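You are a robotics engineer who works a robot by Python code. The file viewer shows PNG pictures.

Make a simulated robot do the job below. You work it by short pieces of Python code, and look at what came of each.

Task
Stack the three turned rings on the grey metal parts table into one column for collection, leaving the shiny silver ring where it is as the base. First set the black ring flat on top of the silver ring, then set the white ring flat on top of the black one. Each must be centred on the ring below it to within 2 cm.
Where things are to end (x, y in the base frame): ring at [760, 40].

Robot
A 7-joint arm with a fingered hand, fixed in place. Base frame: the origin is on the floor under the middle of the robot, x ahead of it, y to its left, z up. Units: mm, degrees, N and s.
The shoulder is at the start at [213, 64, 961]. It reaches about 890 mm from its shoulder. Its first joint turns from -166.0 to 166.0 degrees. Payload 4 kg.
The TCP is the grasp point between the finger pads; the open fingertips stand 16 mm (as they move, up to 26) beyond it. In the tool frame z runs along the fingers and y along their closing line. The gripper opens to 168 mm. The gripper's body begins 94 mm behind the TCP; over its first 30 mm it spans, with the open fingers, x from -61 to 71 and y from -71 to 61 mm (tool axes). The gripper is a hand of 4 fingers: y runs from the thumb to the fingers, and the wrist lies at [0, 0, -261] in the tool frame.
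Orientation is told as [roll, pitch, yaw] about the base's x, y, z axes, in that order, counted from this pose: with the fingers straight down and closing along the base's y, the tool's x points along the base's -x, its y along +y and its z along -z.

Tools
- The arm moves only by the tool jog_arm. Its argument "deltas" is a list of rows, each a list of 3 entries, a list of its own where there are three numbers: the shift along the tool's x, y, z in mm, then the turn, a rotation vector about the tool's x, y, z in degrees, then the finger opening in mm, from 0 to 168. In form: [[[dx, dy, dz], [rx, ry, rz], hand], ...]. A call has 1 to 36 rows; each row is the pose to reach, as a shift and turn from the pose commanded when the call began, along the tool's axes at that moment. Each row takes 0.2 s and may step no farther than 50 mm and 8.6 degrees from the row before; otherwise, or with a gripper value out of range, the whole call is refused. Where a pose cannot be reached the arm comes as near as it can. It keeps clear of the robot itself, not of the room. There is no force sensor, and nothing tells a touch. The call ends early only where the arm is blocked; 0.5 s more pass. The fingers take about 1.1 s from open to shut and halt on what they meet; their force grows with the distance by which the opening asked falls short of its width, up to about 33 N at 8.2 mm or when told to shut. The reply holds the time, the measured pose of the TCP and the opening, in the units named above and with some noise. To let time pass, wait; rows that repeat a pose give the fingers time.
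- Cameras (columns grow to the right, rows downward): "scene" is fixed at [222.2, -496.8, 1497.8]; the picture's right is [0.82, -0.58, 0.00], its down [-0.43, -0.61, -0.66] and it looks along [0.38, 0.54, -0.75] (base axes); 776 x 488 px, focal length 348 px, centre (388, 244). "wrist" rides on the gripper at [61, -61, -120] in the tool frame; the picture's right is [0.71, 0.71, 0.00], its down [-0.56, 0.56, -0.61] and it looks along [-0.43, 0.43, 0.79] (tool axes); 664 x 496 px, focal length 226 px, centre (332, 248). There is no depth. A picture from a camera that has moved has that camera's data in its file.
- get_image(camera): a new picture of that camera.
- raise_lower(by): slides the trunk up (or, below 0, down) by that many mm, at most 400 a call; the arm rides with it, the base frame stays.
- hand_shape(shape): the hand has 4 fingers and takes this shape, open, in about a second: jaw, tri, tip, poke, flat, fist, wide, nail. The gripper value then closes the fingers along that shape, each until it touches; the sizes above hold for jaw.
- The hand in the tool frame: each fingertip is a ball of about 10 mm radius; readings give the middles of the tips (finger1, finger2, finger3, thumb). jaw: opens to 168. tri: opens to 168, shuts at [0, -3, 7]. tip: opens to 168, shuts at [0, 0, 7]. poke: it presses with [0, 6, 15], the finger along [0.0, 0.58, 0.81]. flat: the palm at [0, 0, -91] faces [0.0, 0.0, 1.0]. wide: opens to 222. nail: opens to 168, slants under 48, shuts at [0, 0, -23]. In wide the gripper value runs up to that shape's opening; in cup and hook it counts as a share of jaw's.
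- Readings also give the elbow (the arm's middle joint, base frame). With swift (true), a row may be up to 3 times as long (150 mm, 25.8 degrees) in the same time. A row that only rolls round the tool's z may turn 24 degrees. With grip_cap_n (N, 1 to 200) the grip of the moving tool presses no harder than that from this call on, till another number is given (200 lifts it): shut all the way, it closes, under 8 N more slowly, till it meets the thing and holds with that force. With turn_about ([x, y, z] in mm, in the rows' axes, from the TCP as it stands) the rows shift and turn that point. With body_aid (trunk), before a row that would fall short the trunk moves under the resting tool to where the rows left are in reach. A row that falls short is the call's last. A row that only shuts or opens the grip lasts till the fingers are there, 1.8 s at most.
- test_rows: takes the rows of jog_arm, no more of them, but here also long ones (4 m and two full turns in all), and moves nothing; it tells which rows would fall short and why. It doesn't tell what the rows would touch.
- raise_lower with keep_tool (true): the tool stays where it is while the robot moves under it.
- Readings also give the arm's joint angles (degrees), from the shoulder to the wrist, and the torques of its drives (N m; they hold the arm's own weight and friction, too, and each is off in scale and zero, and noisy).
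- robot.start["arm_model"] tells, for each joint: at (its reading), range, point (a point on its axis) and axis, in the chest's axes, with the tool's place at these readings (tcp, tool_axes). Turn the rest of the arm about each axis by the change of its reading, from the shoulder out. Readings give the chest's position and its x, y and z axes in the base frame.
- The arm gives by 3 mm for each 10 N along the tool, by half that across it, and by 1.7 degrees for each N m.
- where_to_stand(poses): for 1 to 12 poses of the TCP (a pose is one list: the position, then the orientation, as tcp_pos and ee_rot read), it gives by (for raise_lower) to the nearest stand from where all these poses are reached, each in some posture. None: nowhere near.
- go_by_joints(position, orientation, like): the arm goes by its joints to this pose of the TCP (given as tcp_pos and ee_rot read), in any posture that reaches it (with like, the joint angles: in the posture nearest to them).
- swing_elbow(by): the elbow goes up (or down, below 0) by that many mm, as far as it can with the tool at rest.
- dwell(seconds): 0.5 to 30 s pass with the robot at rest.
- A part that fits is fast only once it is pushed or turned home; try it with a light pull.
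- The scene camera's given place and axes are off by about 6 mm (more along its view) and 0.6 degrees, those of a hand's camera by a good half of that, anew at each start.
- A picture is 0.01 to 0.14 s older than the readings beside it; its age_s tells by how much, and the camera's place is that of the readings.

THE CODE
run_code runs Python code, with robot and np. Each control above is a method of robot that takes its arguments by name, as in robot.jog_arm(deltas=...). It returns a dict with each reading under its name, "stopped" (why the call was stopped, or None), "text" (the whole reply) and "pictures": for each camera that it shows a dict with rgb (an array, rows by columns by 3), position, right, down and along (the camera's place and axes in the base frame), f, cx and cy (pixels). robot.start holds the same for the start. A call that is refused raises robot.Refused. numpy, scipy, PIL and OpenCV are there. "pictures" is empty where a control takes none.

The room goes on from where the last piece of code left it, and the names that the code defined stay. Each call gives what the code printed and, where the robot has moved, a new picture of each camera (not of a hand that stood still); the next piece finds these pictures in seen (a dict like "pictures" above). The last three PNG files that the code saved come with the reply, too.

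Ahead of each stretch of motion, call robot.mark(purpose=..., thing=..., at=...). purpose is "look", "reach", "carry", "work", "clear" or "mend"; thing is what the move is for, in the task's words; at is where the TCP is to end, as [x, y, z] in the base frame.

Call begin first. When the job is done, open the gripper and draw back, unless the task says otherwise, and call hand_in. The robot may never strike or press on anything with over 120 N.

Request:
begin()

```text
The code runs in /workdir/runs/start0.
clock: 0.0
tcp_pos: [377.3, 368.6, 1045.4]
ee_rot: [-0.1, 0.1, 0.1]
gripper_width: 167.8
shape: jaw
fingertips: [[92.1, -0.1, 6.7], [0.2, 93.6, 7.0], [-93.6, -0.9, 6.5], [0.5, -93.0, 6.7]]
joint angles: [-22.6, -38.8, 4.6, 91.3, -0.5, 84.1, -28.1]
joint torques: [-1.27, -0.1, -9.02, -4.42, -0.18, 0.15, -0.05]
elbow: [238.3, 113.6, 1298.8]
trunk travel left (down, up): [-525.0, 65.0]
chest position: [-0.4, 0.8, 1040.1]
chest axes: [[1.0, -0.0002, 0.0], [0.0002, 1.0, -0.0002], [0.0, 0.0002, 1.0]]
at 0 s; pictures: scene, wrist
```

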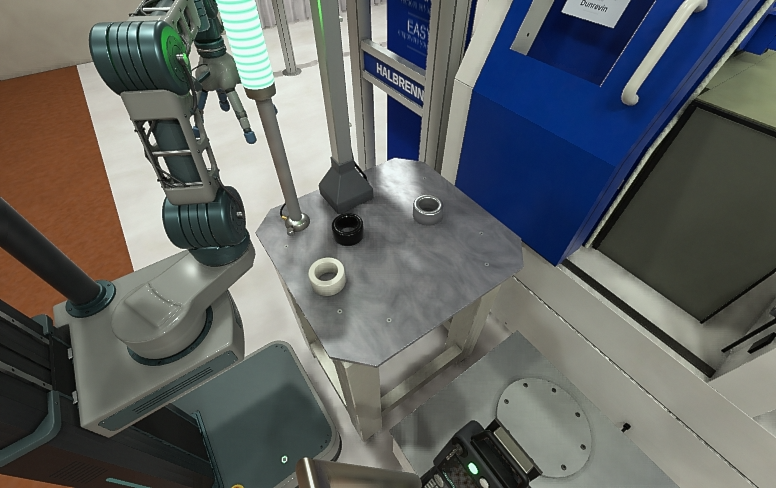

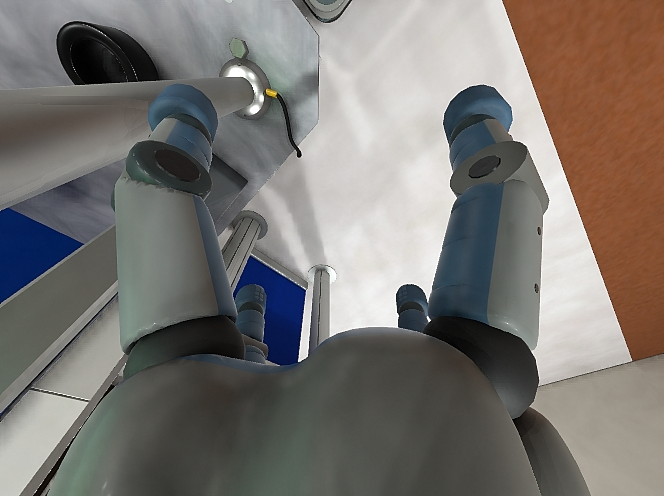

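```python
from PIL import Image
import json
s=robot.start
print({k:v for k,v in s.items() if k not in('pictures',)})
for c,p in s['pictures'].items():
    print(c,{k:v for k,v in p.items() if k!='rgb'})
sc=s['pictures']['scene']; wr=s['pictures']['wrist']
Image.fromarray(sc['rgb']).crop((230,130,540,380)).resize((1550,1250),Image.LANCZOS).save('a.png')
Image.fromarray(sc['rgb']).resize((1552,976),Image.LANCZOS).save('b.png')
Image.fromarray(wr['rgb']).resize((1328,992),Image.LANCZOS).save('c.png')
```

```text
{'stopped': None, 'text': 'clock: 0.0\ntcp_pos: [377.3, 368.6, 1045.4]\nee_rot: [-0.1, 0.1, 0.1]\ngripper_width: 167.8\nshape: jaw\nfingertips: [[92.1, -0.1, 6.7], [0.2, 93.6, 7.0], [-93.6, -0.9, 6.5], [0.5, -93.0, 6.7]]\njoint angles: [-22.6, -38.8, 4.6, 91.3, -0.5, 84.1, -28.1]\njoint torques: [-1.27, -0.1, -9.02, -4.42, -0.18, 0.15, -0.05]\nelbow: [238.3, 113.6, 1298.8]\ntrunk travel left (down, up): [-525.0, 65.0]\nchest position: [-0.4, 0.8, 1040.1]\nchest axes: [[1.0, -0.0002, 0.0], [0.0002, 1.0, -0.0002], [0.0, 0.0002, 1.0]]', 'clock': 0.0, 'tcp_pos': [377.3, 368.6, 1045.4], 'ee_rot': [-0.1, 0.1, 0.1], 'gripper_width': 167.8, 'shape': 'jaw', 'fingertips': [[92.1, -0.1, 6.7], [0.2, 93.6, 7.0], [-93.6, -0.9, 6.5], [0.5, -93.0, 6.7]], 'joint angles': [-22.6, -38.8, 4.6, 91.3, -0.5, 84.1, -28.1], 'joint torques': [-1.27, -0.1, -9.02, -4.42, -0.18, 0.15, -0.05], 'elbow': [238.3, 113.6, 1298.8], 'trunk travel left (down, up)': [-525.0, 65.0], 'chest position': [-0.4, 0.8, 1040.1], 'chest axes': [[1.0, -0.0002, 0.0], [0.0002, 1.0, -0.0002], [0.0, 0.0002, 1.0]], 'arm_model': {'at': [-22.62, -38.81, 4.62, 91.28, -0.5, 84.1, -28.05], 'range': [[-164.0, 164.0], [-135.0, 135.0], [-84.0, 118.0], [2.0, 147.0], [-84.0, 84.0], [-115.0, 115.0], [-172.0, 172.0]], 'point': [[60.0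, -0.1, -159.7], [213.2, 63.7, -79.7], [213.2, 63.7, 0.1], [240.5, 113.7, 258.6], [342.8, 301.7, 272.6], [377.9, 367.5, 265.0], [377.8, 367.5, 195.0]], 'axis': [[0.0, 0.0002, -1.0], [0.0, 0.0002, -1.0], [-0.8782, 0.4782, 0.0001], [-0.8782, 0.4782, 0.0001], [-0.0492, -0.0901, -0.9947], [-0.8824, 0.4705, 0.001], [-0.0008, 0.0005, -1.0]], 'slides': [False, False, False, False, False, False, False], 'tcp': [377.7, 367.6, 4.2], 'tool_axes': [[-1.0, 0.0002, 0.0008], [0.0002, 1.0, 0.0005], [-0.0008, 0.0005, -1.0]]}}
scene {'position': array([ 222.2, -496.8, 1497.8]), 'right': array([ 0.8171, -0.5765,  0.    ]), 'down': array([-0.4332, -0.614 , -0.6598]), 'along': array([ 0.3804,  0.5391, -0.7514]), 'f': 347.6, 'cx': 388.0, 'cy': 244.0, 'age_s': 0.032}
wrist {'position': array([ 316.5,  307.8, 1163.8]), 'right': array([-0.7068,  0.7074,  0.0008]), 'down': array([0.5586, 0.5574, 0.6143]), 'along': array([ 0.434 ,  0.4346, -0.7891]), 'f': 225.9, 'cx': 332.0, 'cy': 248.0, 'age_s': 0.045}
at 0 s; pictures: a.png, b.png, c.png
```

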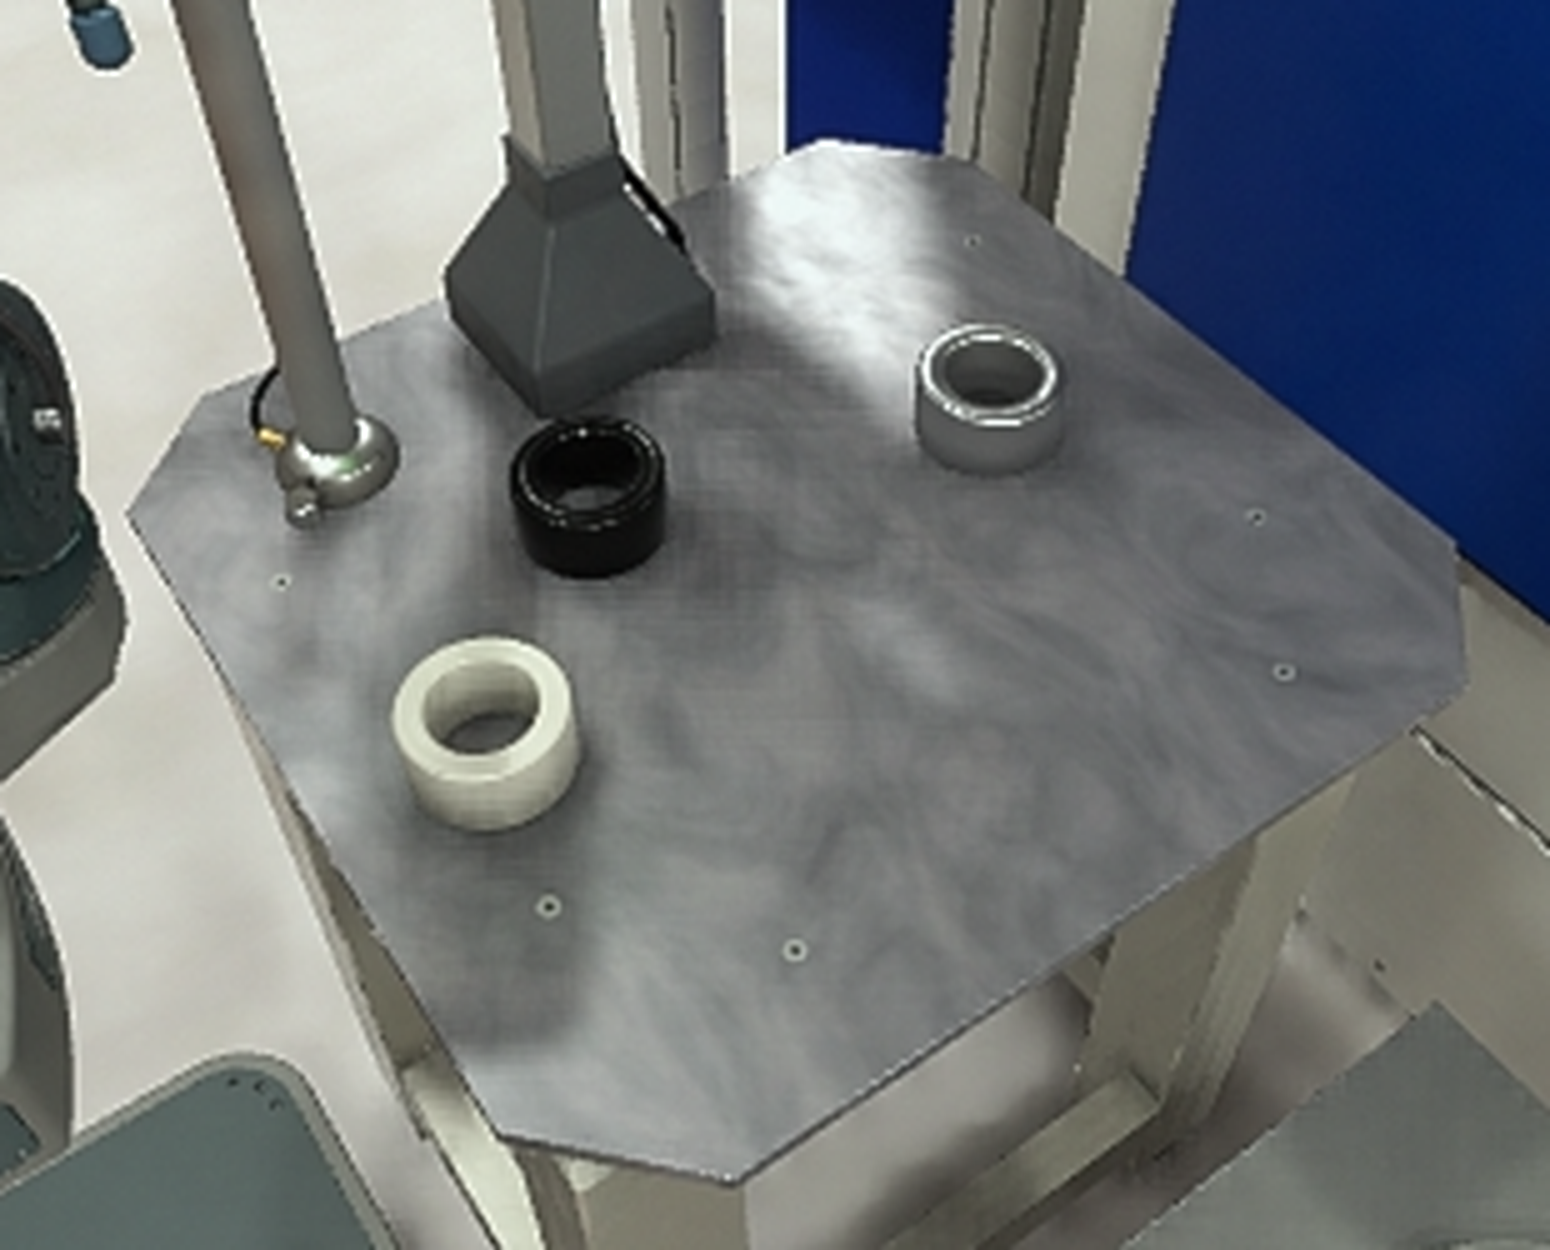

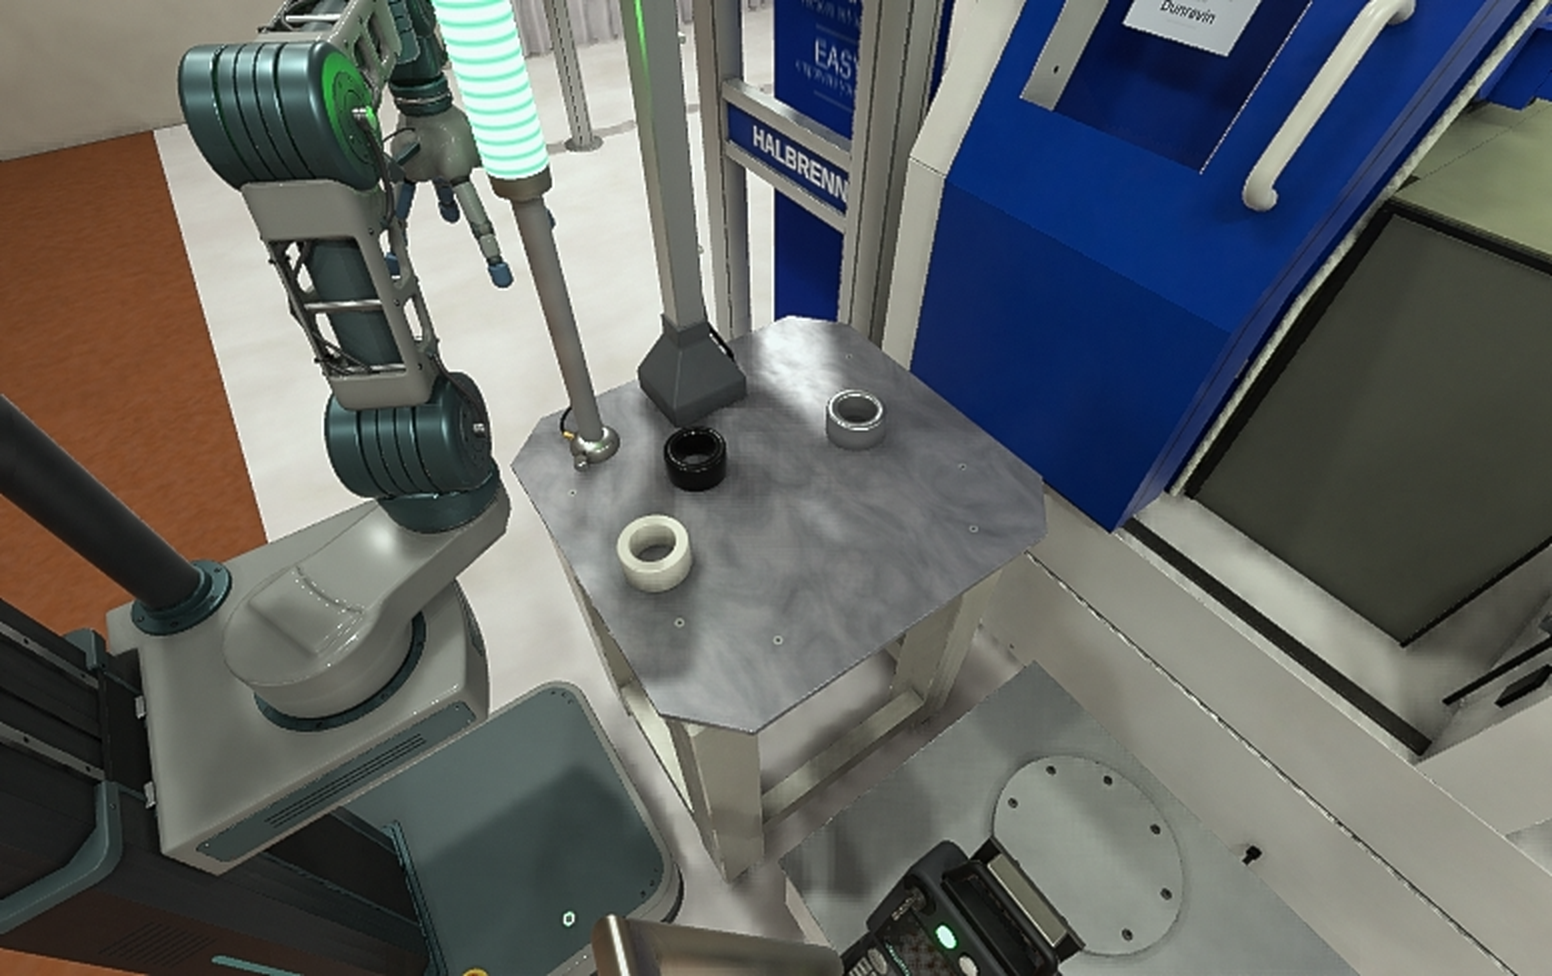

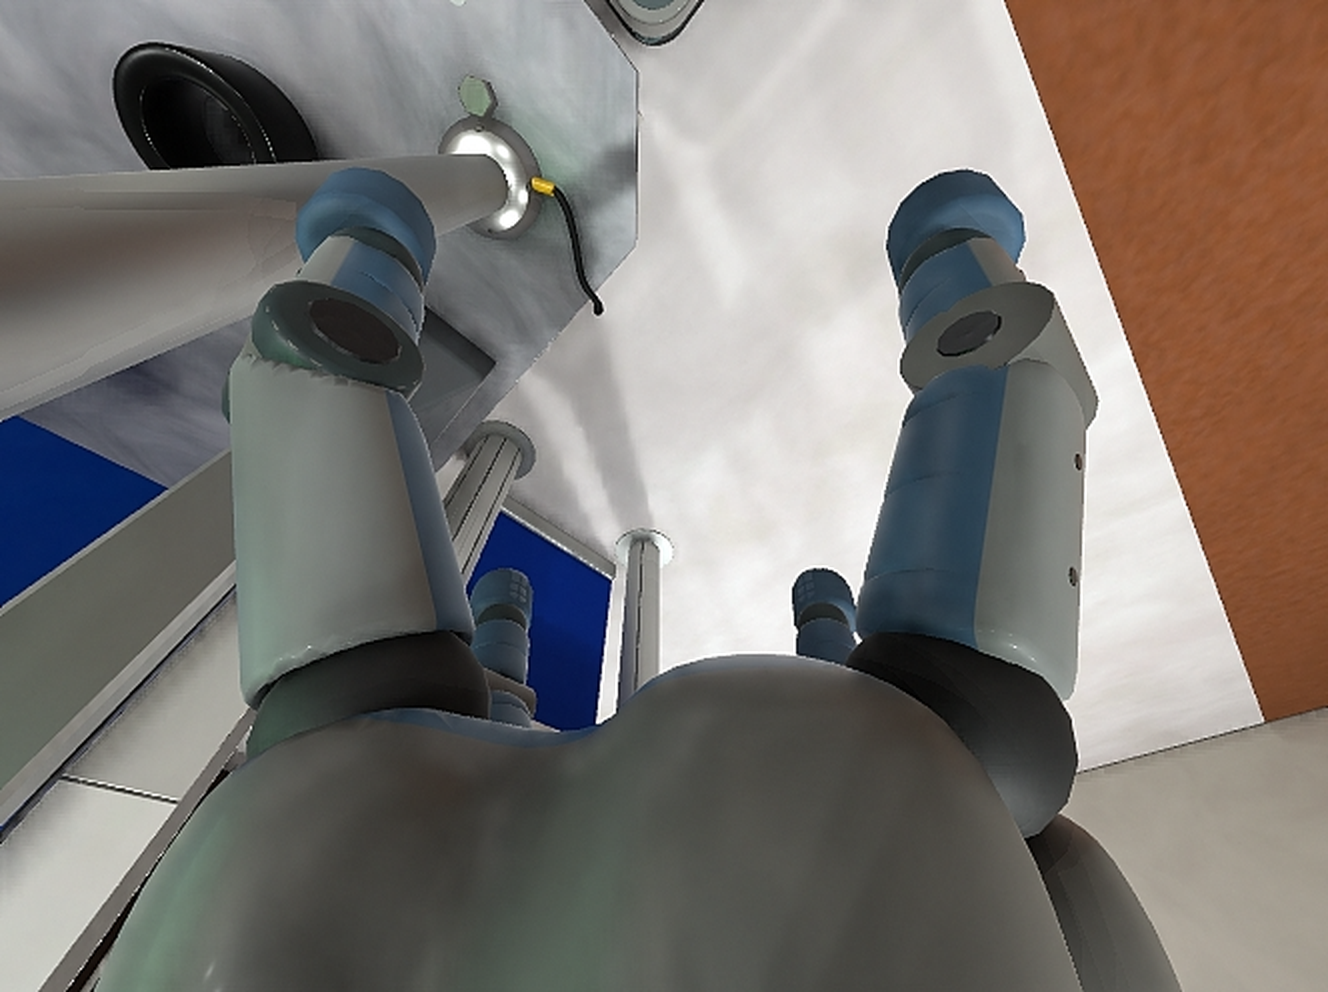

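```python
def ray(p,u,v):
    d=np.array(p['along'])+(u-p['cx'])/p['f']*np.array(p['right'])+(v-p['cy'])/p['f']*np.array(p['down'])
    return np.array(p['position'],float),d/np.linalg.norm(d)
def onz(p,u,v,z):
    o,d=ray(p,u,v); return o+d*(z-o[2])/d[2]
def proj(p,X):
    X=np.array(X,float)-p['position']
    z=X@p['along']
    return np.stack([p['cx']+p['f']*(X@p['right'])/z,p['cy']+p['f']*(X@p['down'])/z],-1)
def tri(*obs):
    A=np.zeros((3,3));b=np.zeros(3)
    for p,u,v in obs:
        o,d=ray(p,u,v);M=np.eye(3)-np.outer(d,d);A+=M;b+=M@o
    X=np.linalg.solve(A,b)
    return X.round(1),[ (proj(p,X)-[u,v]).round(1) for p,u,v in obs]
cs=lambda u,v:(sc,230+u/5,130+v/5)
cw=lambda u,v:(wr,u/2,v/2)
print('corner1',tri(cs(128,513),cw(637,68)))
print('corner2',tri(cs(205,395),cw(637,245)))
print('bolt',tri(cs(302,503),cw(477,97)))
print('yellow',tri(cs(270,437),cw(543,186)))
print('blk top',tri(cs(588,470),cw(195,130)))
for z in (700,720,740,760,780,800,820,840):
    print(z,onz(*cs(988,372),z).round(),onz(*cs(588,470),z).round(),onz(*cs(483,705),z).round())
```

```text
corner1 (array([303. , 269.6, 779.8]), [array([-0.5,  0.1]), array([-0.8,  0.8])])
corner2 (array([375.5, 335.7, 780.3]), [array([-0.8,  0.4]), array([-1.3,  1.3])])
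bolt (array([383.8, 209.3, 790.1]), [array([-0.6,  0.3]), array([-0.9,  1.2])])
yellow (array([391.1, 265.7, 793.1]), [array([-0.3,  0.2]), array([-0.5,  0.6])])
blk top (array([511. , 108. , 822.8]), [array([-1.1,  1.2]), array([-1.9,  3.2])])
700 [839. 144. 700.] [569. 220. 700.] [423.  93. 700.]
720 [824. 128. 720.] [561. 202. 720.] [418.  78. 720.]
740 [808. 112. 740.] [552. 185. 740.] [413.  63. 740.]
760 [793.  96. 760.] [543. 167. 760.] [408.  49. 760.]
780 [777.  80. 780.] [534. 149. 780.] [403.  34. 780.]
800 [762.  64. 800.] [526. 131. 800.] [398.  19. 800.]
820 [746.  48. 820.] [517. 113. 820.] [393.   4. 820.]
840 [731.  32. 840.] [508.  95. 840.] [388. -11. 840.]
at 0 s; pictures: none, as the robot has not moved
```

```python
import cv2
def avg(cam,n=6):
    ps=[robot.get_image(camera=cam)['pictures'][cam] for _ in range(n)]
    p=dict(ps[-1]); p['rgb']=np.mean([q['rgb'].astype(float) for q in ps],0).round().astype(np.uint8)
    for k in('position','right','down','along'): p[k]=np.mean([q[k] for q in ps],0)
    return p
sc0=avg('scene'); wr0=avg('wrist')
def circ(c,r,z,n=90):
    a=np.linspace(0,2*np.pi,n); return np.stack([c[0]+r*np.cos(a),c[1]+r*np.sin(a),np.full(n,z)],-1)
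def view(p,box,k,curves=(),name='a.png',gamma=1.0,grid=False):
    im=Image.fromarray(p['rgb']).crop(box).resize((int((box[2]-box[0])*k),int((box[3]-box[1])*k)),Image.BICUBIC)
    a=np.array(im); a=(255*(a/255.)**gamma).astype(np.uint8).copy()
    for C in curves:
        uv=(proj(p,C)-box[:2])*k
        for q in uv: 
            if np.all(np.abs(q)<1e4): cv2.circle(a,(int(round(q[0])),int(round(q[1]))),1,(255,0,0),-1)
    if name: Image.fromarray(a).save(name)
    return a
A=[view(sc0,b,14,name=None,gamma=g) for b,g in(((403,185,451,233),1),((324,205,372,253),.6),((303,252,351,300),1))]
Image.fromarray(np.hstack(A)).save('a.png')
view(wr0,(30,0,350,200),4,name='b.png',gamma=.7)
print(wr0['position'])
```

```text
[ 316.5  307.8 1163.8]
at 0 s; pictures: b.png
```

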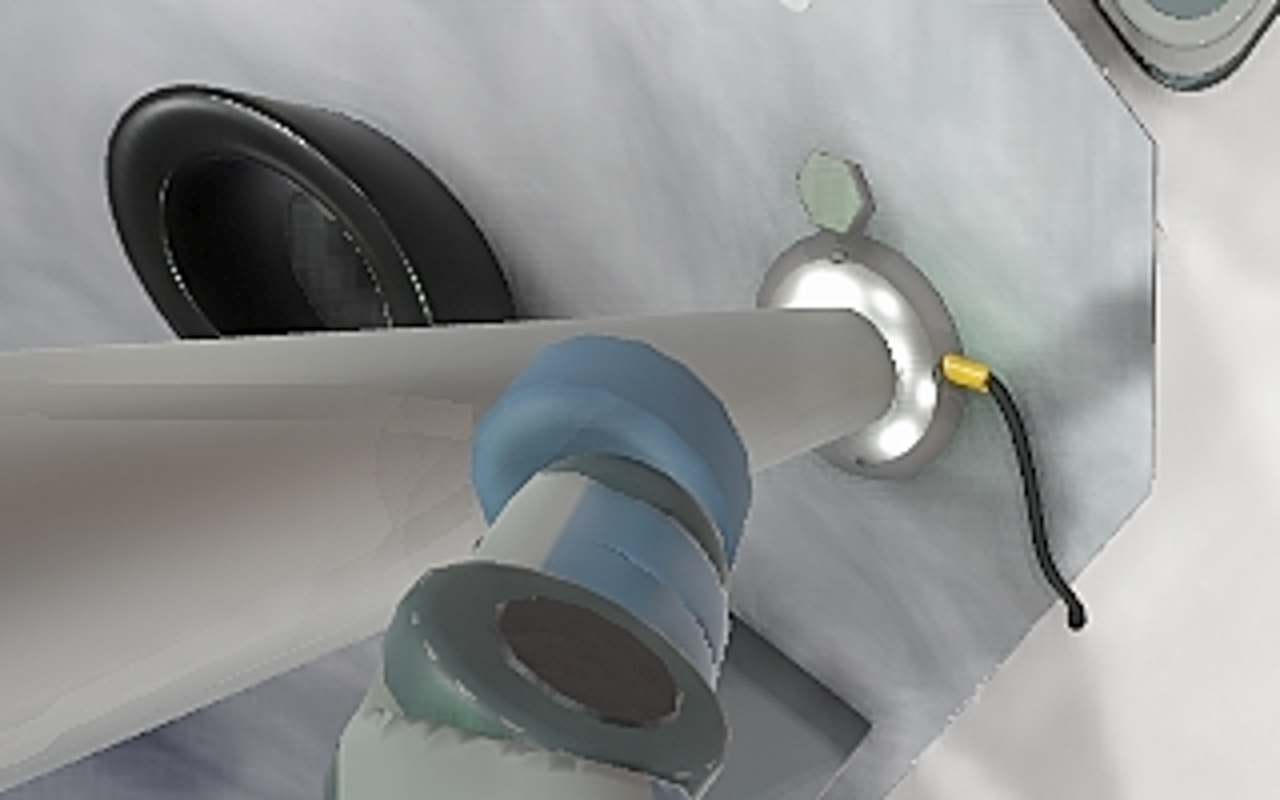

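View /workdir/runs/start0/a.png

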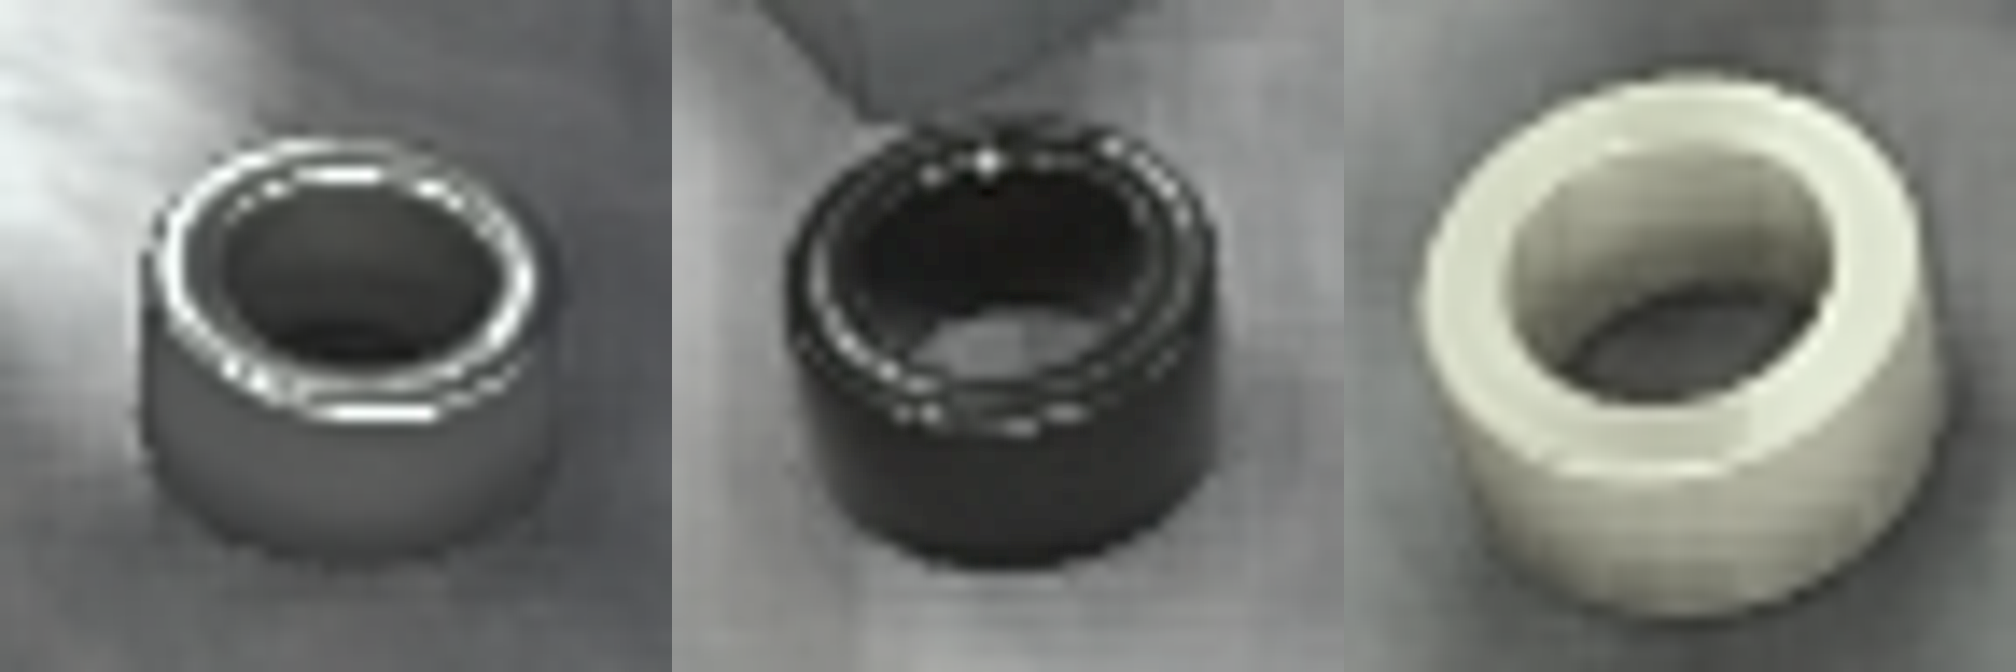

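```python
from scipy.optimize import least_squares
def dcurve(p,C,pts):
    uv=proj(p,C); out=[]
    for q in pts:
        a=uv[:-1];b=uv[1:];ab=b-a
        t=np.clip(((q-a)*ab).sum(1)/(ab*ab).sum(1),0,1)
        out.append(np.min(np.linalg.norm(a+ab*t[:,None]-q,axis=1)))
    return out
def fit(p,top,bot,x0,zt):
    def f(x):
        return dcurve(p,circ(x,x[2],zt+x[3],361),top)+dcurve(p,circ(x,x[2],zt,361),bot)
    r=least_squares(f,x0); return r.x.round(1),np.round(r.fun,2)
P=lambda pts,off,b:np.array([((u-off)/14+b[0],v/14+b[1]) for u,v in pts])
wt=P([(1420,300),(1450,205),(1550,110),(1690,72),(1830,115),(1905,200),(1920,260),(1640,482),(1500,442),(1800,442)],1344,(303,252))
wb=P([(1700,618),(1560,580),(1850,550),(1935,430)],1344,(303,252))
bt=P([(785,280),(830,185),(920,128),(1030,113),(1150,155),(1215,250),(1000,435)],672,(324,205))
bb=P([(1020,572),(900,545),(820,470),(1150,530),(1210,450)],672,(324,205))
st=P([(143,270),(200,175),(330,135),(470,170),(550,270),(370,422)],0,(403,185))
sb=P([(350,568),(220,535),(150,460),(480,535),(550,450)],0,(403,185))
for zt in(770,780,790):
    print(zt,'W',*fit(sc0,wt,wb,[393,4,42,45],zt))
    print(zt,'B',*fit(sc0,bt,bb,[517,113,42,45],zt))
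    print(zt,'S',*fit(sc0,st,sb,[746,48,42,45],zt))
print('pole base',onz(*cs(335,455),790), onz(wr0,30+860/4,355/4,785))
for q in[(540,415),(716,340),(448,305)]: print('post base',onz(*cs(*q),780).round())
print(onz(wr0,30+875/4,725/4,800))
for q in[(128,513),(205,395),(820,142),(965,158),(1455,545),(1466,690),(738,1183),(497,1135)]: print('table',onz(*cs(*q),780).round())
```

```text
770 W [394.1  10.2  43.8  40.7] [0.17 0.13 0.31 0.49 0.21 0.3  0.01 0.15 0.03 0.31 0.57 0.48 0.18 0.1 ]
770 B [520.2 120.3  42.8  41.2] [0.21 0.01 0.35 0.36 0.12 0.1  0.58 0.31 0.21 0.28 0.22 0.52]
770 S [753.3  52.1  43.6  41.7] [0.1  0.12 0.29 0.09 0.84 0.04 0.09 0.04 0.36 0.1  0.69]
780 W [391.7   3.3  43.2  40.2] [0.17 0.13 0.31 0.49 0.21 0.3  0.01 0.15 0.03 0.31 0.57 0.48 0.18 0.1 ]
780 B [516.1 111.8  42.3  40.6] [0.21 0.01 0.35 0.36 0.12 0.1  0.58 0.31 0.21 0.28 0.22 0.52]
780 S [746.   44.6  43.   41.1] [0.1  0.12 0.29 0.09 0.84 0.04 0.09 0.04 0.36 0.1  0.69]
790 W [389.4  -3.7  42.6  39.6] [0.17 0.13 0.31 0.49 0.21 0.3  0.01 0.15 0.03 0.31 0.57 0.48 0.18 0.1 ]
790 B [512.  103.3  41.7  40.1] [0.21 0.01 0.35 0.36 0.12 0.1  0.58 0.31 0.21 0.28 0.22 0.52]
790 S [738.7  37.1  42.4  40.5] [0.1  0.12 0.29 0.09 0.84 0.04 0.09 0.04 0.36 0.1  0.69]
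pole base [417.3670477  233.91159004 790.        ] [413.30762228 236.28855688 785.        ]
post base [535. 205. 780.]
post base [658. 200. 780.]
post base [537. 326. 780.]
[514.87209064 311.24783348 800.        ]
table [304. 269. 780.]
table [378. 336. 780.]
table [833. 332. 780.]
table [904. 259. 780.]
table [ 899. -180.  780.]
table [ 824. -251.  780.]
table [ 370. -249.  780.]
table [ 298. -172.  780.]
at 0 s; pictures: none, as the robot has not moved
```

```python
from scipy.spatial.transform import Rotation as Ro
am=s['arm_model']; chest0=np.array(s['chest position'])
def fk(q,chest=chest0):
    R=np.eye(3);t=np.zeros(3);pts=[];axs=[]
    for i in range(7):
        p=np.array(am['point'][i]);a=np.array(am['axis'][i]);a=a/np.linalg.norm(a)
        pts.append(R@p+t+chest);axs.append(R@a)
        Ri=Ro.from_rotvec(a*np.radians(q[i]-am['at'][i])).as_matrix()
        t=t+R@(p-Ri@p);R=R@Ri
    return R@np.array(am['tcp'])+t+chest, R@np.array(am['tool_axes']).T, np.array(pts),np.array(axs)
R0=np.diag([-1.,1,-1])
def Rm(rpy): return Ro.from_euler('xyz',rpy,degrees=True).as_matrix()@R0
print(fk(am['at']))
# pole heights / radii
def onpole(u,v,xy):
    o,d=ray(sc,u,v); t=((np.array(xy)-o[:2])@d[:2])/(d[:2]@d[:2]); X=o+t*d; return X.round(),round(np.linalg.norm(X[:2]-xy),1)
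for q in[(433,0),(515,0),(484,178),(550,172),(513,205),(546,200),(574,430),(600,425)]: print('pole',q,onpole(q[0]/2,q[1]/2,(415,235)))
for q in[(622,0),(674,0),(665,320),(705,315)]: print('post',q,onpole(q[0]/2,q[1]/2,(596,264)))
cmdp=np.array(s['tcp_pos']);cmdR=Rm(s['ee_rot'])
def rows_for(poses,p0=None,Rr=None):
    p0=cmdp if p0 is None else p0; Rr=cmdR if Rr is None else Rr
    return [[(Rr.T@(np.array(p)-p0)).round(2).tolist(),np.degrees(Ro.from_matrix(Rr.T@R).as_rotvec()).round(3).tolist(),float(g)] for p,R,g in poses]
way=[((310,350,1045),5),((260,290,1045),10),((255,210,1045),15),((290,130,1045),20),((350,80,1030),25),((430,65,1000),30),((500,90,950),35),((517,112,900),35),((517,112,810),35)]
r=robot.test_rows(deltas=rows_for([(p,Rm([0,0,y]),120) for p,y in way]))
print(r)
```

```text
(array([ 377.3,  368.4, 1044.3]), array([[-1.e+00,  2.e-04, -8.e-04],
       [ 2.e-04,  1.e+00,  5.e-04],
       [ 8.e-04,  5.e-04, -1.e+00]]), array([[5.9600e+01, 7.0000e-01, 8.8040e+02],
       [2.1280e+02, 6.4500e+01, 9.6040e+02],
       [2.1280e+02, 6.4500e+01, 1.0402e+03],
       [2.4010e+02, 1.1450e+02, 1.2987e+03],
       [3.4240e+02, 3.0250e+02, 1.3127e+03],
       [3.7750e+02, 3.6830e+02, 1.3051e+03],
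       [3.7740e+02, 3.6830e+02, 1.2351e+03]]), array([[ 0.00000000e+00,  1.99999996e-04, -9.99999980e-01],
       [ 0.00000000e+00,  1.99999996e-04, -9.99999980e-01],
       [-8.78239306e-01,  4.78221403e-01,  1.00004476e-04],
       [-8.78239306e-01,  4.78221403e-01,  1.00004476e-04],
       [-4.92008182e-02, -9.01014984e-02, -9.94716542e-01],
       [-8.82399554e-01,  4.70499762e-01,  9.99999495e-04],
       [-7.99999644e-04,  4.99999778e-04, -9.99999555e-01]]))
pole (433, 0) (array([ 388.,  241., 1328.]), np.float64(28.0))
pole (515, 0) (array([ 451.,  223., 1323.]), np.float64(38.3))
pole (484, 178) (array([ 383.,  242., 1178.]), np.float64(32.2))
pole (550, 172) (array([ 446.,  225., 1174.]), np.float64(32.5))
pole (513, 205) (array([ 403.,  238., 1146.]), np.float64(12.5))
pole (546, 200) (array([ 436.,  229., 1145.]), np.float64(21.6))
pole (574, 430) (array([396., 239., 821.]), np.float64(19.3))
pole (600, 425) (array([431., 230., 819.]), np.float64(16.8))
post (622, 0) (array([ 575.,  273., 1296.]), np.float64(22.6))
post (674, 0) (array([ 622.,  250., 1294.]), np.float64(29.5))
post (665, 320) (array([573., 274., 912.]), np.float64(25.2))
post (705, 315) (array([624., 249., 915.]), np.float64(32.0))
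{'stopped': None, 'text': 'every row is in reach\nfingertips at the last pose, as now bent (base frame): [[441.0, 58.0, 802.0], [464.0, 188.0, 802.0], [593.0, 165.0, 802.0], [570.0, 35.0, 802.0]]', 'every row is in reach': '', 'fingertips at the last pose, as now bent (base frame)': [[441.0, 58.0, 802.0], [464.0, 188.0, 802.0], [593.0, 165.0, 802.0], [570.0, 35.0, 802.0]], 'pictures': {}}
at 0 s; pictures: scene, wrist
```

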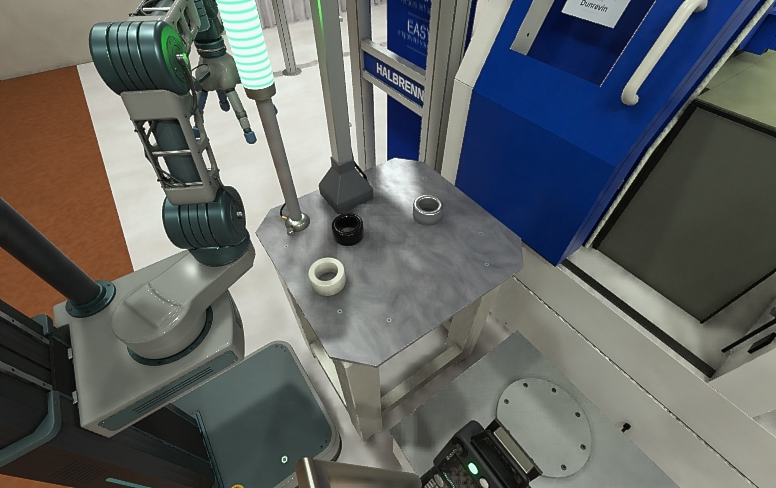

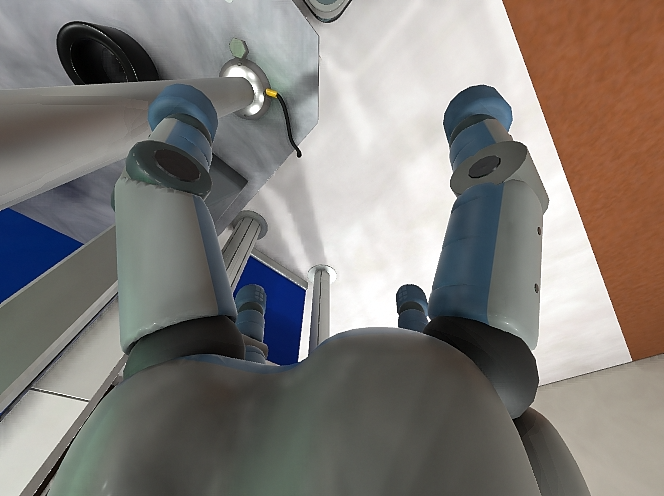

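```python
from scipy.interpolate import CubicSpline, PchipInterpolator
def path(way,step=36,acc=12,end=None):
    # way: list of (pos,yaw,grip), first = present command
    Pn=np.array([w[0] for w in way],float)
    d=np.r_[0,np.cumsum(np.linalg.norm(np.diff(Pn,axis=0),axis=1))]
    sp=PchipInterpolator(d,Pn) 
    yw=PchipInterpolator(d,[w[1] for w in way]); gp=PchipInterpolator(d,[w[2] for w in way])
    u=np.linspace(0,d[-1],1500); X=sp(u); L=np.r_[0,np.cumsum(np.linalg.norm(np.diff(X,axis=0),axis=1))]
    dec=acc if end is None else end
    v=np.minimum(step,np.minimum(np.sqrt(2*acc*(L+.3)),np.sqrt(2*dec*(L[-1]-L+.3))))
    T=np.r_[0,np.cumsum(np.diff(L)/(.5*(v[1:]+v[:-1])))]
    n=int(np.ceil(T[-1])); uu=np.interp(np.linspace(0,T[-1],n+1)[1:],T,u)
    return [(sp(a),Rm([0,0,float(yw(a))]),round(float(gp(a)),1)) for a in uu]
def go(poses,**k):
    global cmdp,cmdR,last
    last=robot.jog_arm(deltas=rows_for(poses),**k)
    print(last['text'])
    cmdp=np.array(poses[-1][0],float);cmdR=poses[-1][1]
    return last
way=[(cmdp,0,168),((315,352,1045),4,140),((268,295,1045),10,124),((256,220,1045),17,124),((285,142,1040),24,124),((350,88,1020),30,124),((430,76,980),35,124)]
P1=path(way)
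for p,R,g in P1: print(p.round(),g,round(np.hypot(p[0]-415,p[1]-235)))
print(robot.test_rows(deltas=rows_for(P1))['text'])
```

```text
[ 369.  368. 1045.] 163.9 141
[ 349.  365. 1045.] 154.4 146
[ 318.  354. 1045.] 141.3 153
[ 290.  332. 1045.] 130.6 158
[ 271.  302. 1045.] 124.3 159
[ 261.  268. 1045.] 124.0 157
[ 256.  232. 1045.] 124.0 159
[ 259.  197. 1044.] 124.0 160
[ 273.  164. 1042.] 124.0 159
[ 291.  133. 1039.] 124.0 160
[ 315.  108. 1032.] 124.0 161
[ 344.   90. 1022.] 124.0 161
[ 376.   82. 1009.] 124.0 158
[405.  77. 994.] 124.0 158
[423.  76. 984.] 124.0 159
[430.  76. 980.] 124.0 160
every row is in reach
fingertips at the last pose, as now bent (base frame): [[354.0, 22.0, 972.0], [377.0, 151.0, 972.0], [506.0, 128.0, 972.0], [483.0, -1.0, 972.0]]
at 0 s; pictures: scene, wrist
```

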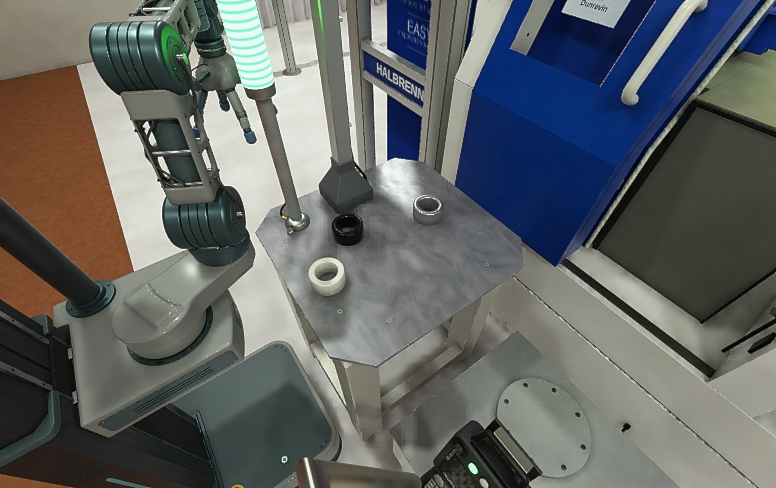

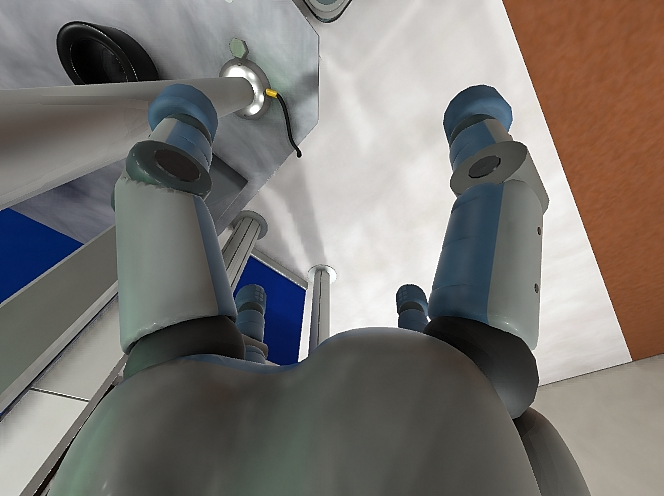

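```python
robot.mark(purpose="reach",thing="black ring",at=[517,112,808])
go(P1)
```

```text
clock: 3.8
tcp_pos: [431.4, 74.0, 979.3]
ee_rot: [0.1, -0.3, 34.9]
gripper_width: 124.6
shape: jaw
fingertips: [[71.2, -0.1, 6.5], [-0.1, 72.2, 7.6], [-72.2, 0.4, 6.9], [-0.2, -72.1, 7.8]]
joint angles: [21.6, -53.4, -13.9, 123.9, -0.4, 69.8, -92.6]
joint torques: [-1.74, -0.11, -5.31, -4.73, -0.12, 0.19, -0.03]
elbow: [192.8, -75.2, 1307.3]
joints allow a turn about the tool's z of: [300.0, -80.0]
trunk travel left (down, up): [-525.0, 65.0]
chest position: [-0.4, 0.6, 1039.9]
chest axes: [[1.0, 0.0, 0.0], [0.0, 1.0, 0.0], [0.0, 0.0, 1.0]]
at 4 s; pictures: scene, wrist
```

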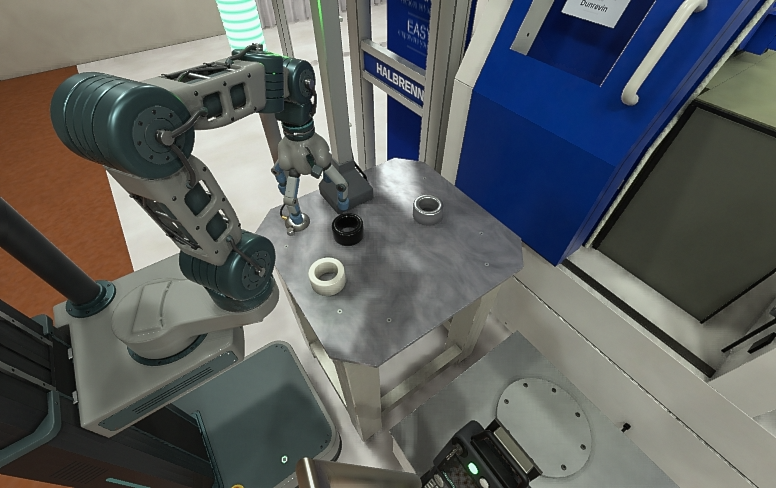

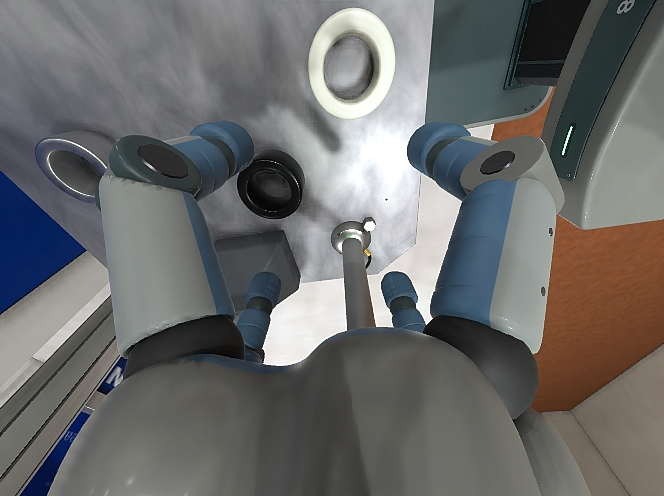

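```python
wr1=avg('wrist'); sc1=avg('scene'); st1=last
print({k:v for k,v in wr1.items() if k!='rgb'})
view(wr1,(290,0,420,130),8,name='a.png')
view(wr1,(220,135,430,300),6,name='b.png',gamma=.6)
view(wr1,(20,115,130,215),9,name='c.png',gamma=.8)
```

```text
{'position': array([ 414. ,   -9.7, 1096.5]), 'right': array([-0.9842,  0.1766, -0.001 ]), 'down': array([0.1385, 0.775 , 0.6167]), 'along': array([ 0.1097,  0.6069, -0.7872]), 'f': 225.9, 'cx': 332.0, 'cy': 248.0, 'age_s': 0.048}
at 4 s; pictures: a.png, b.png, c.png
```

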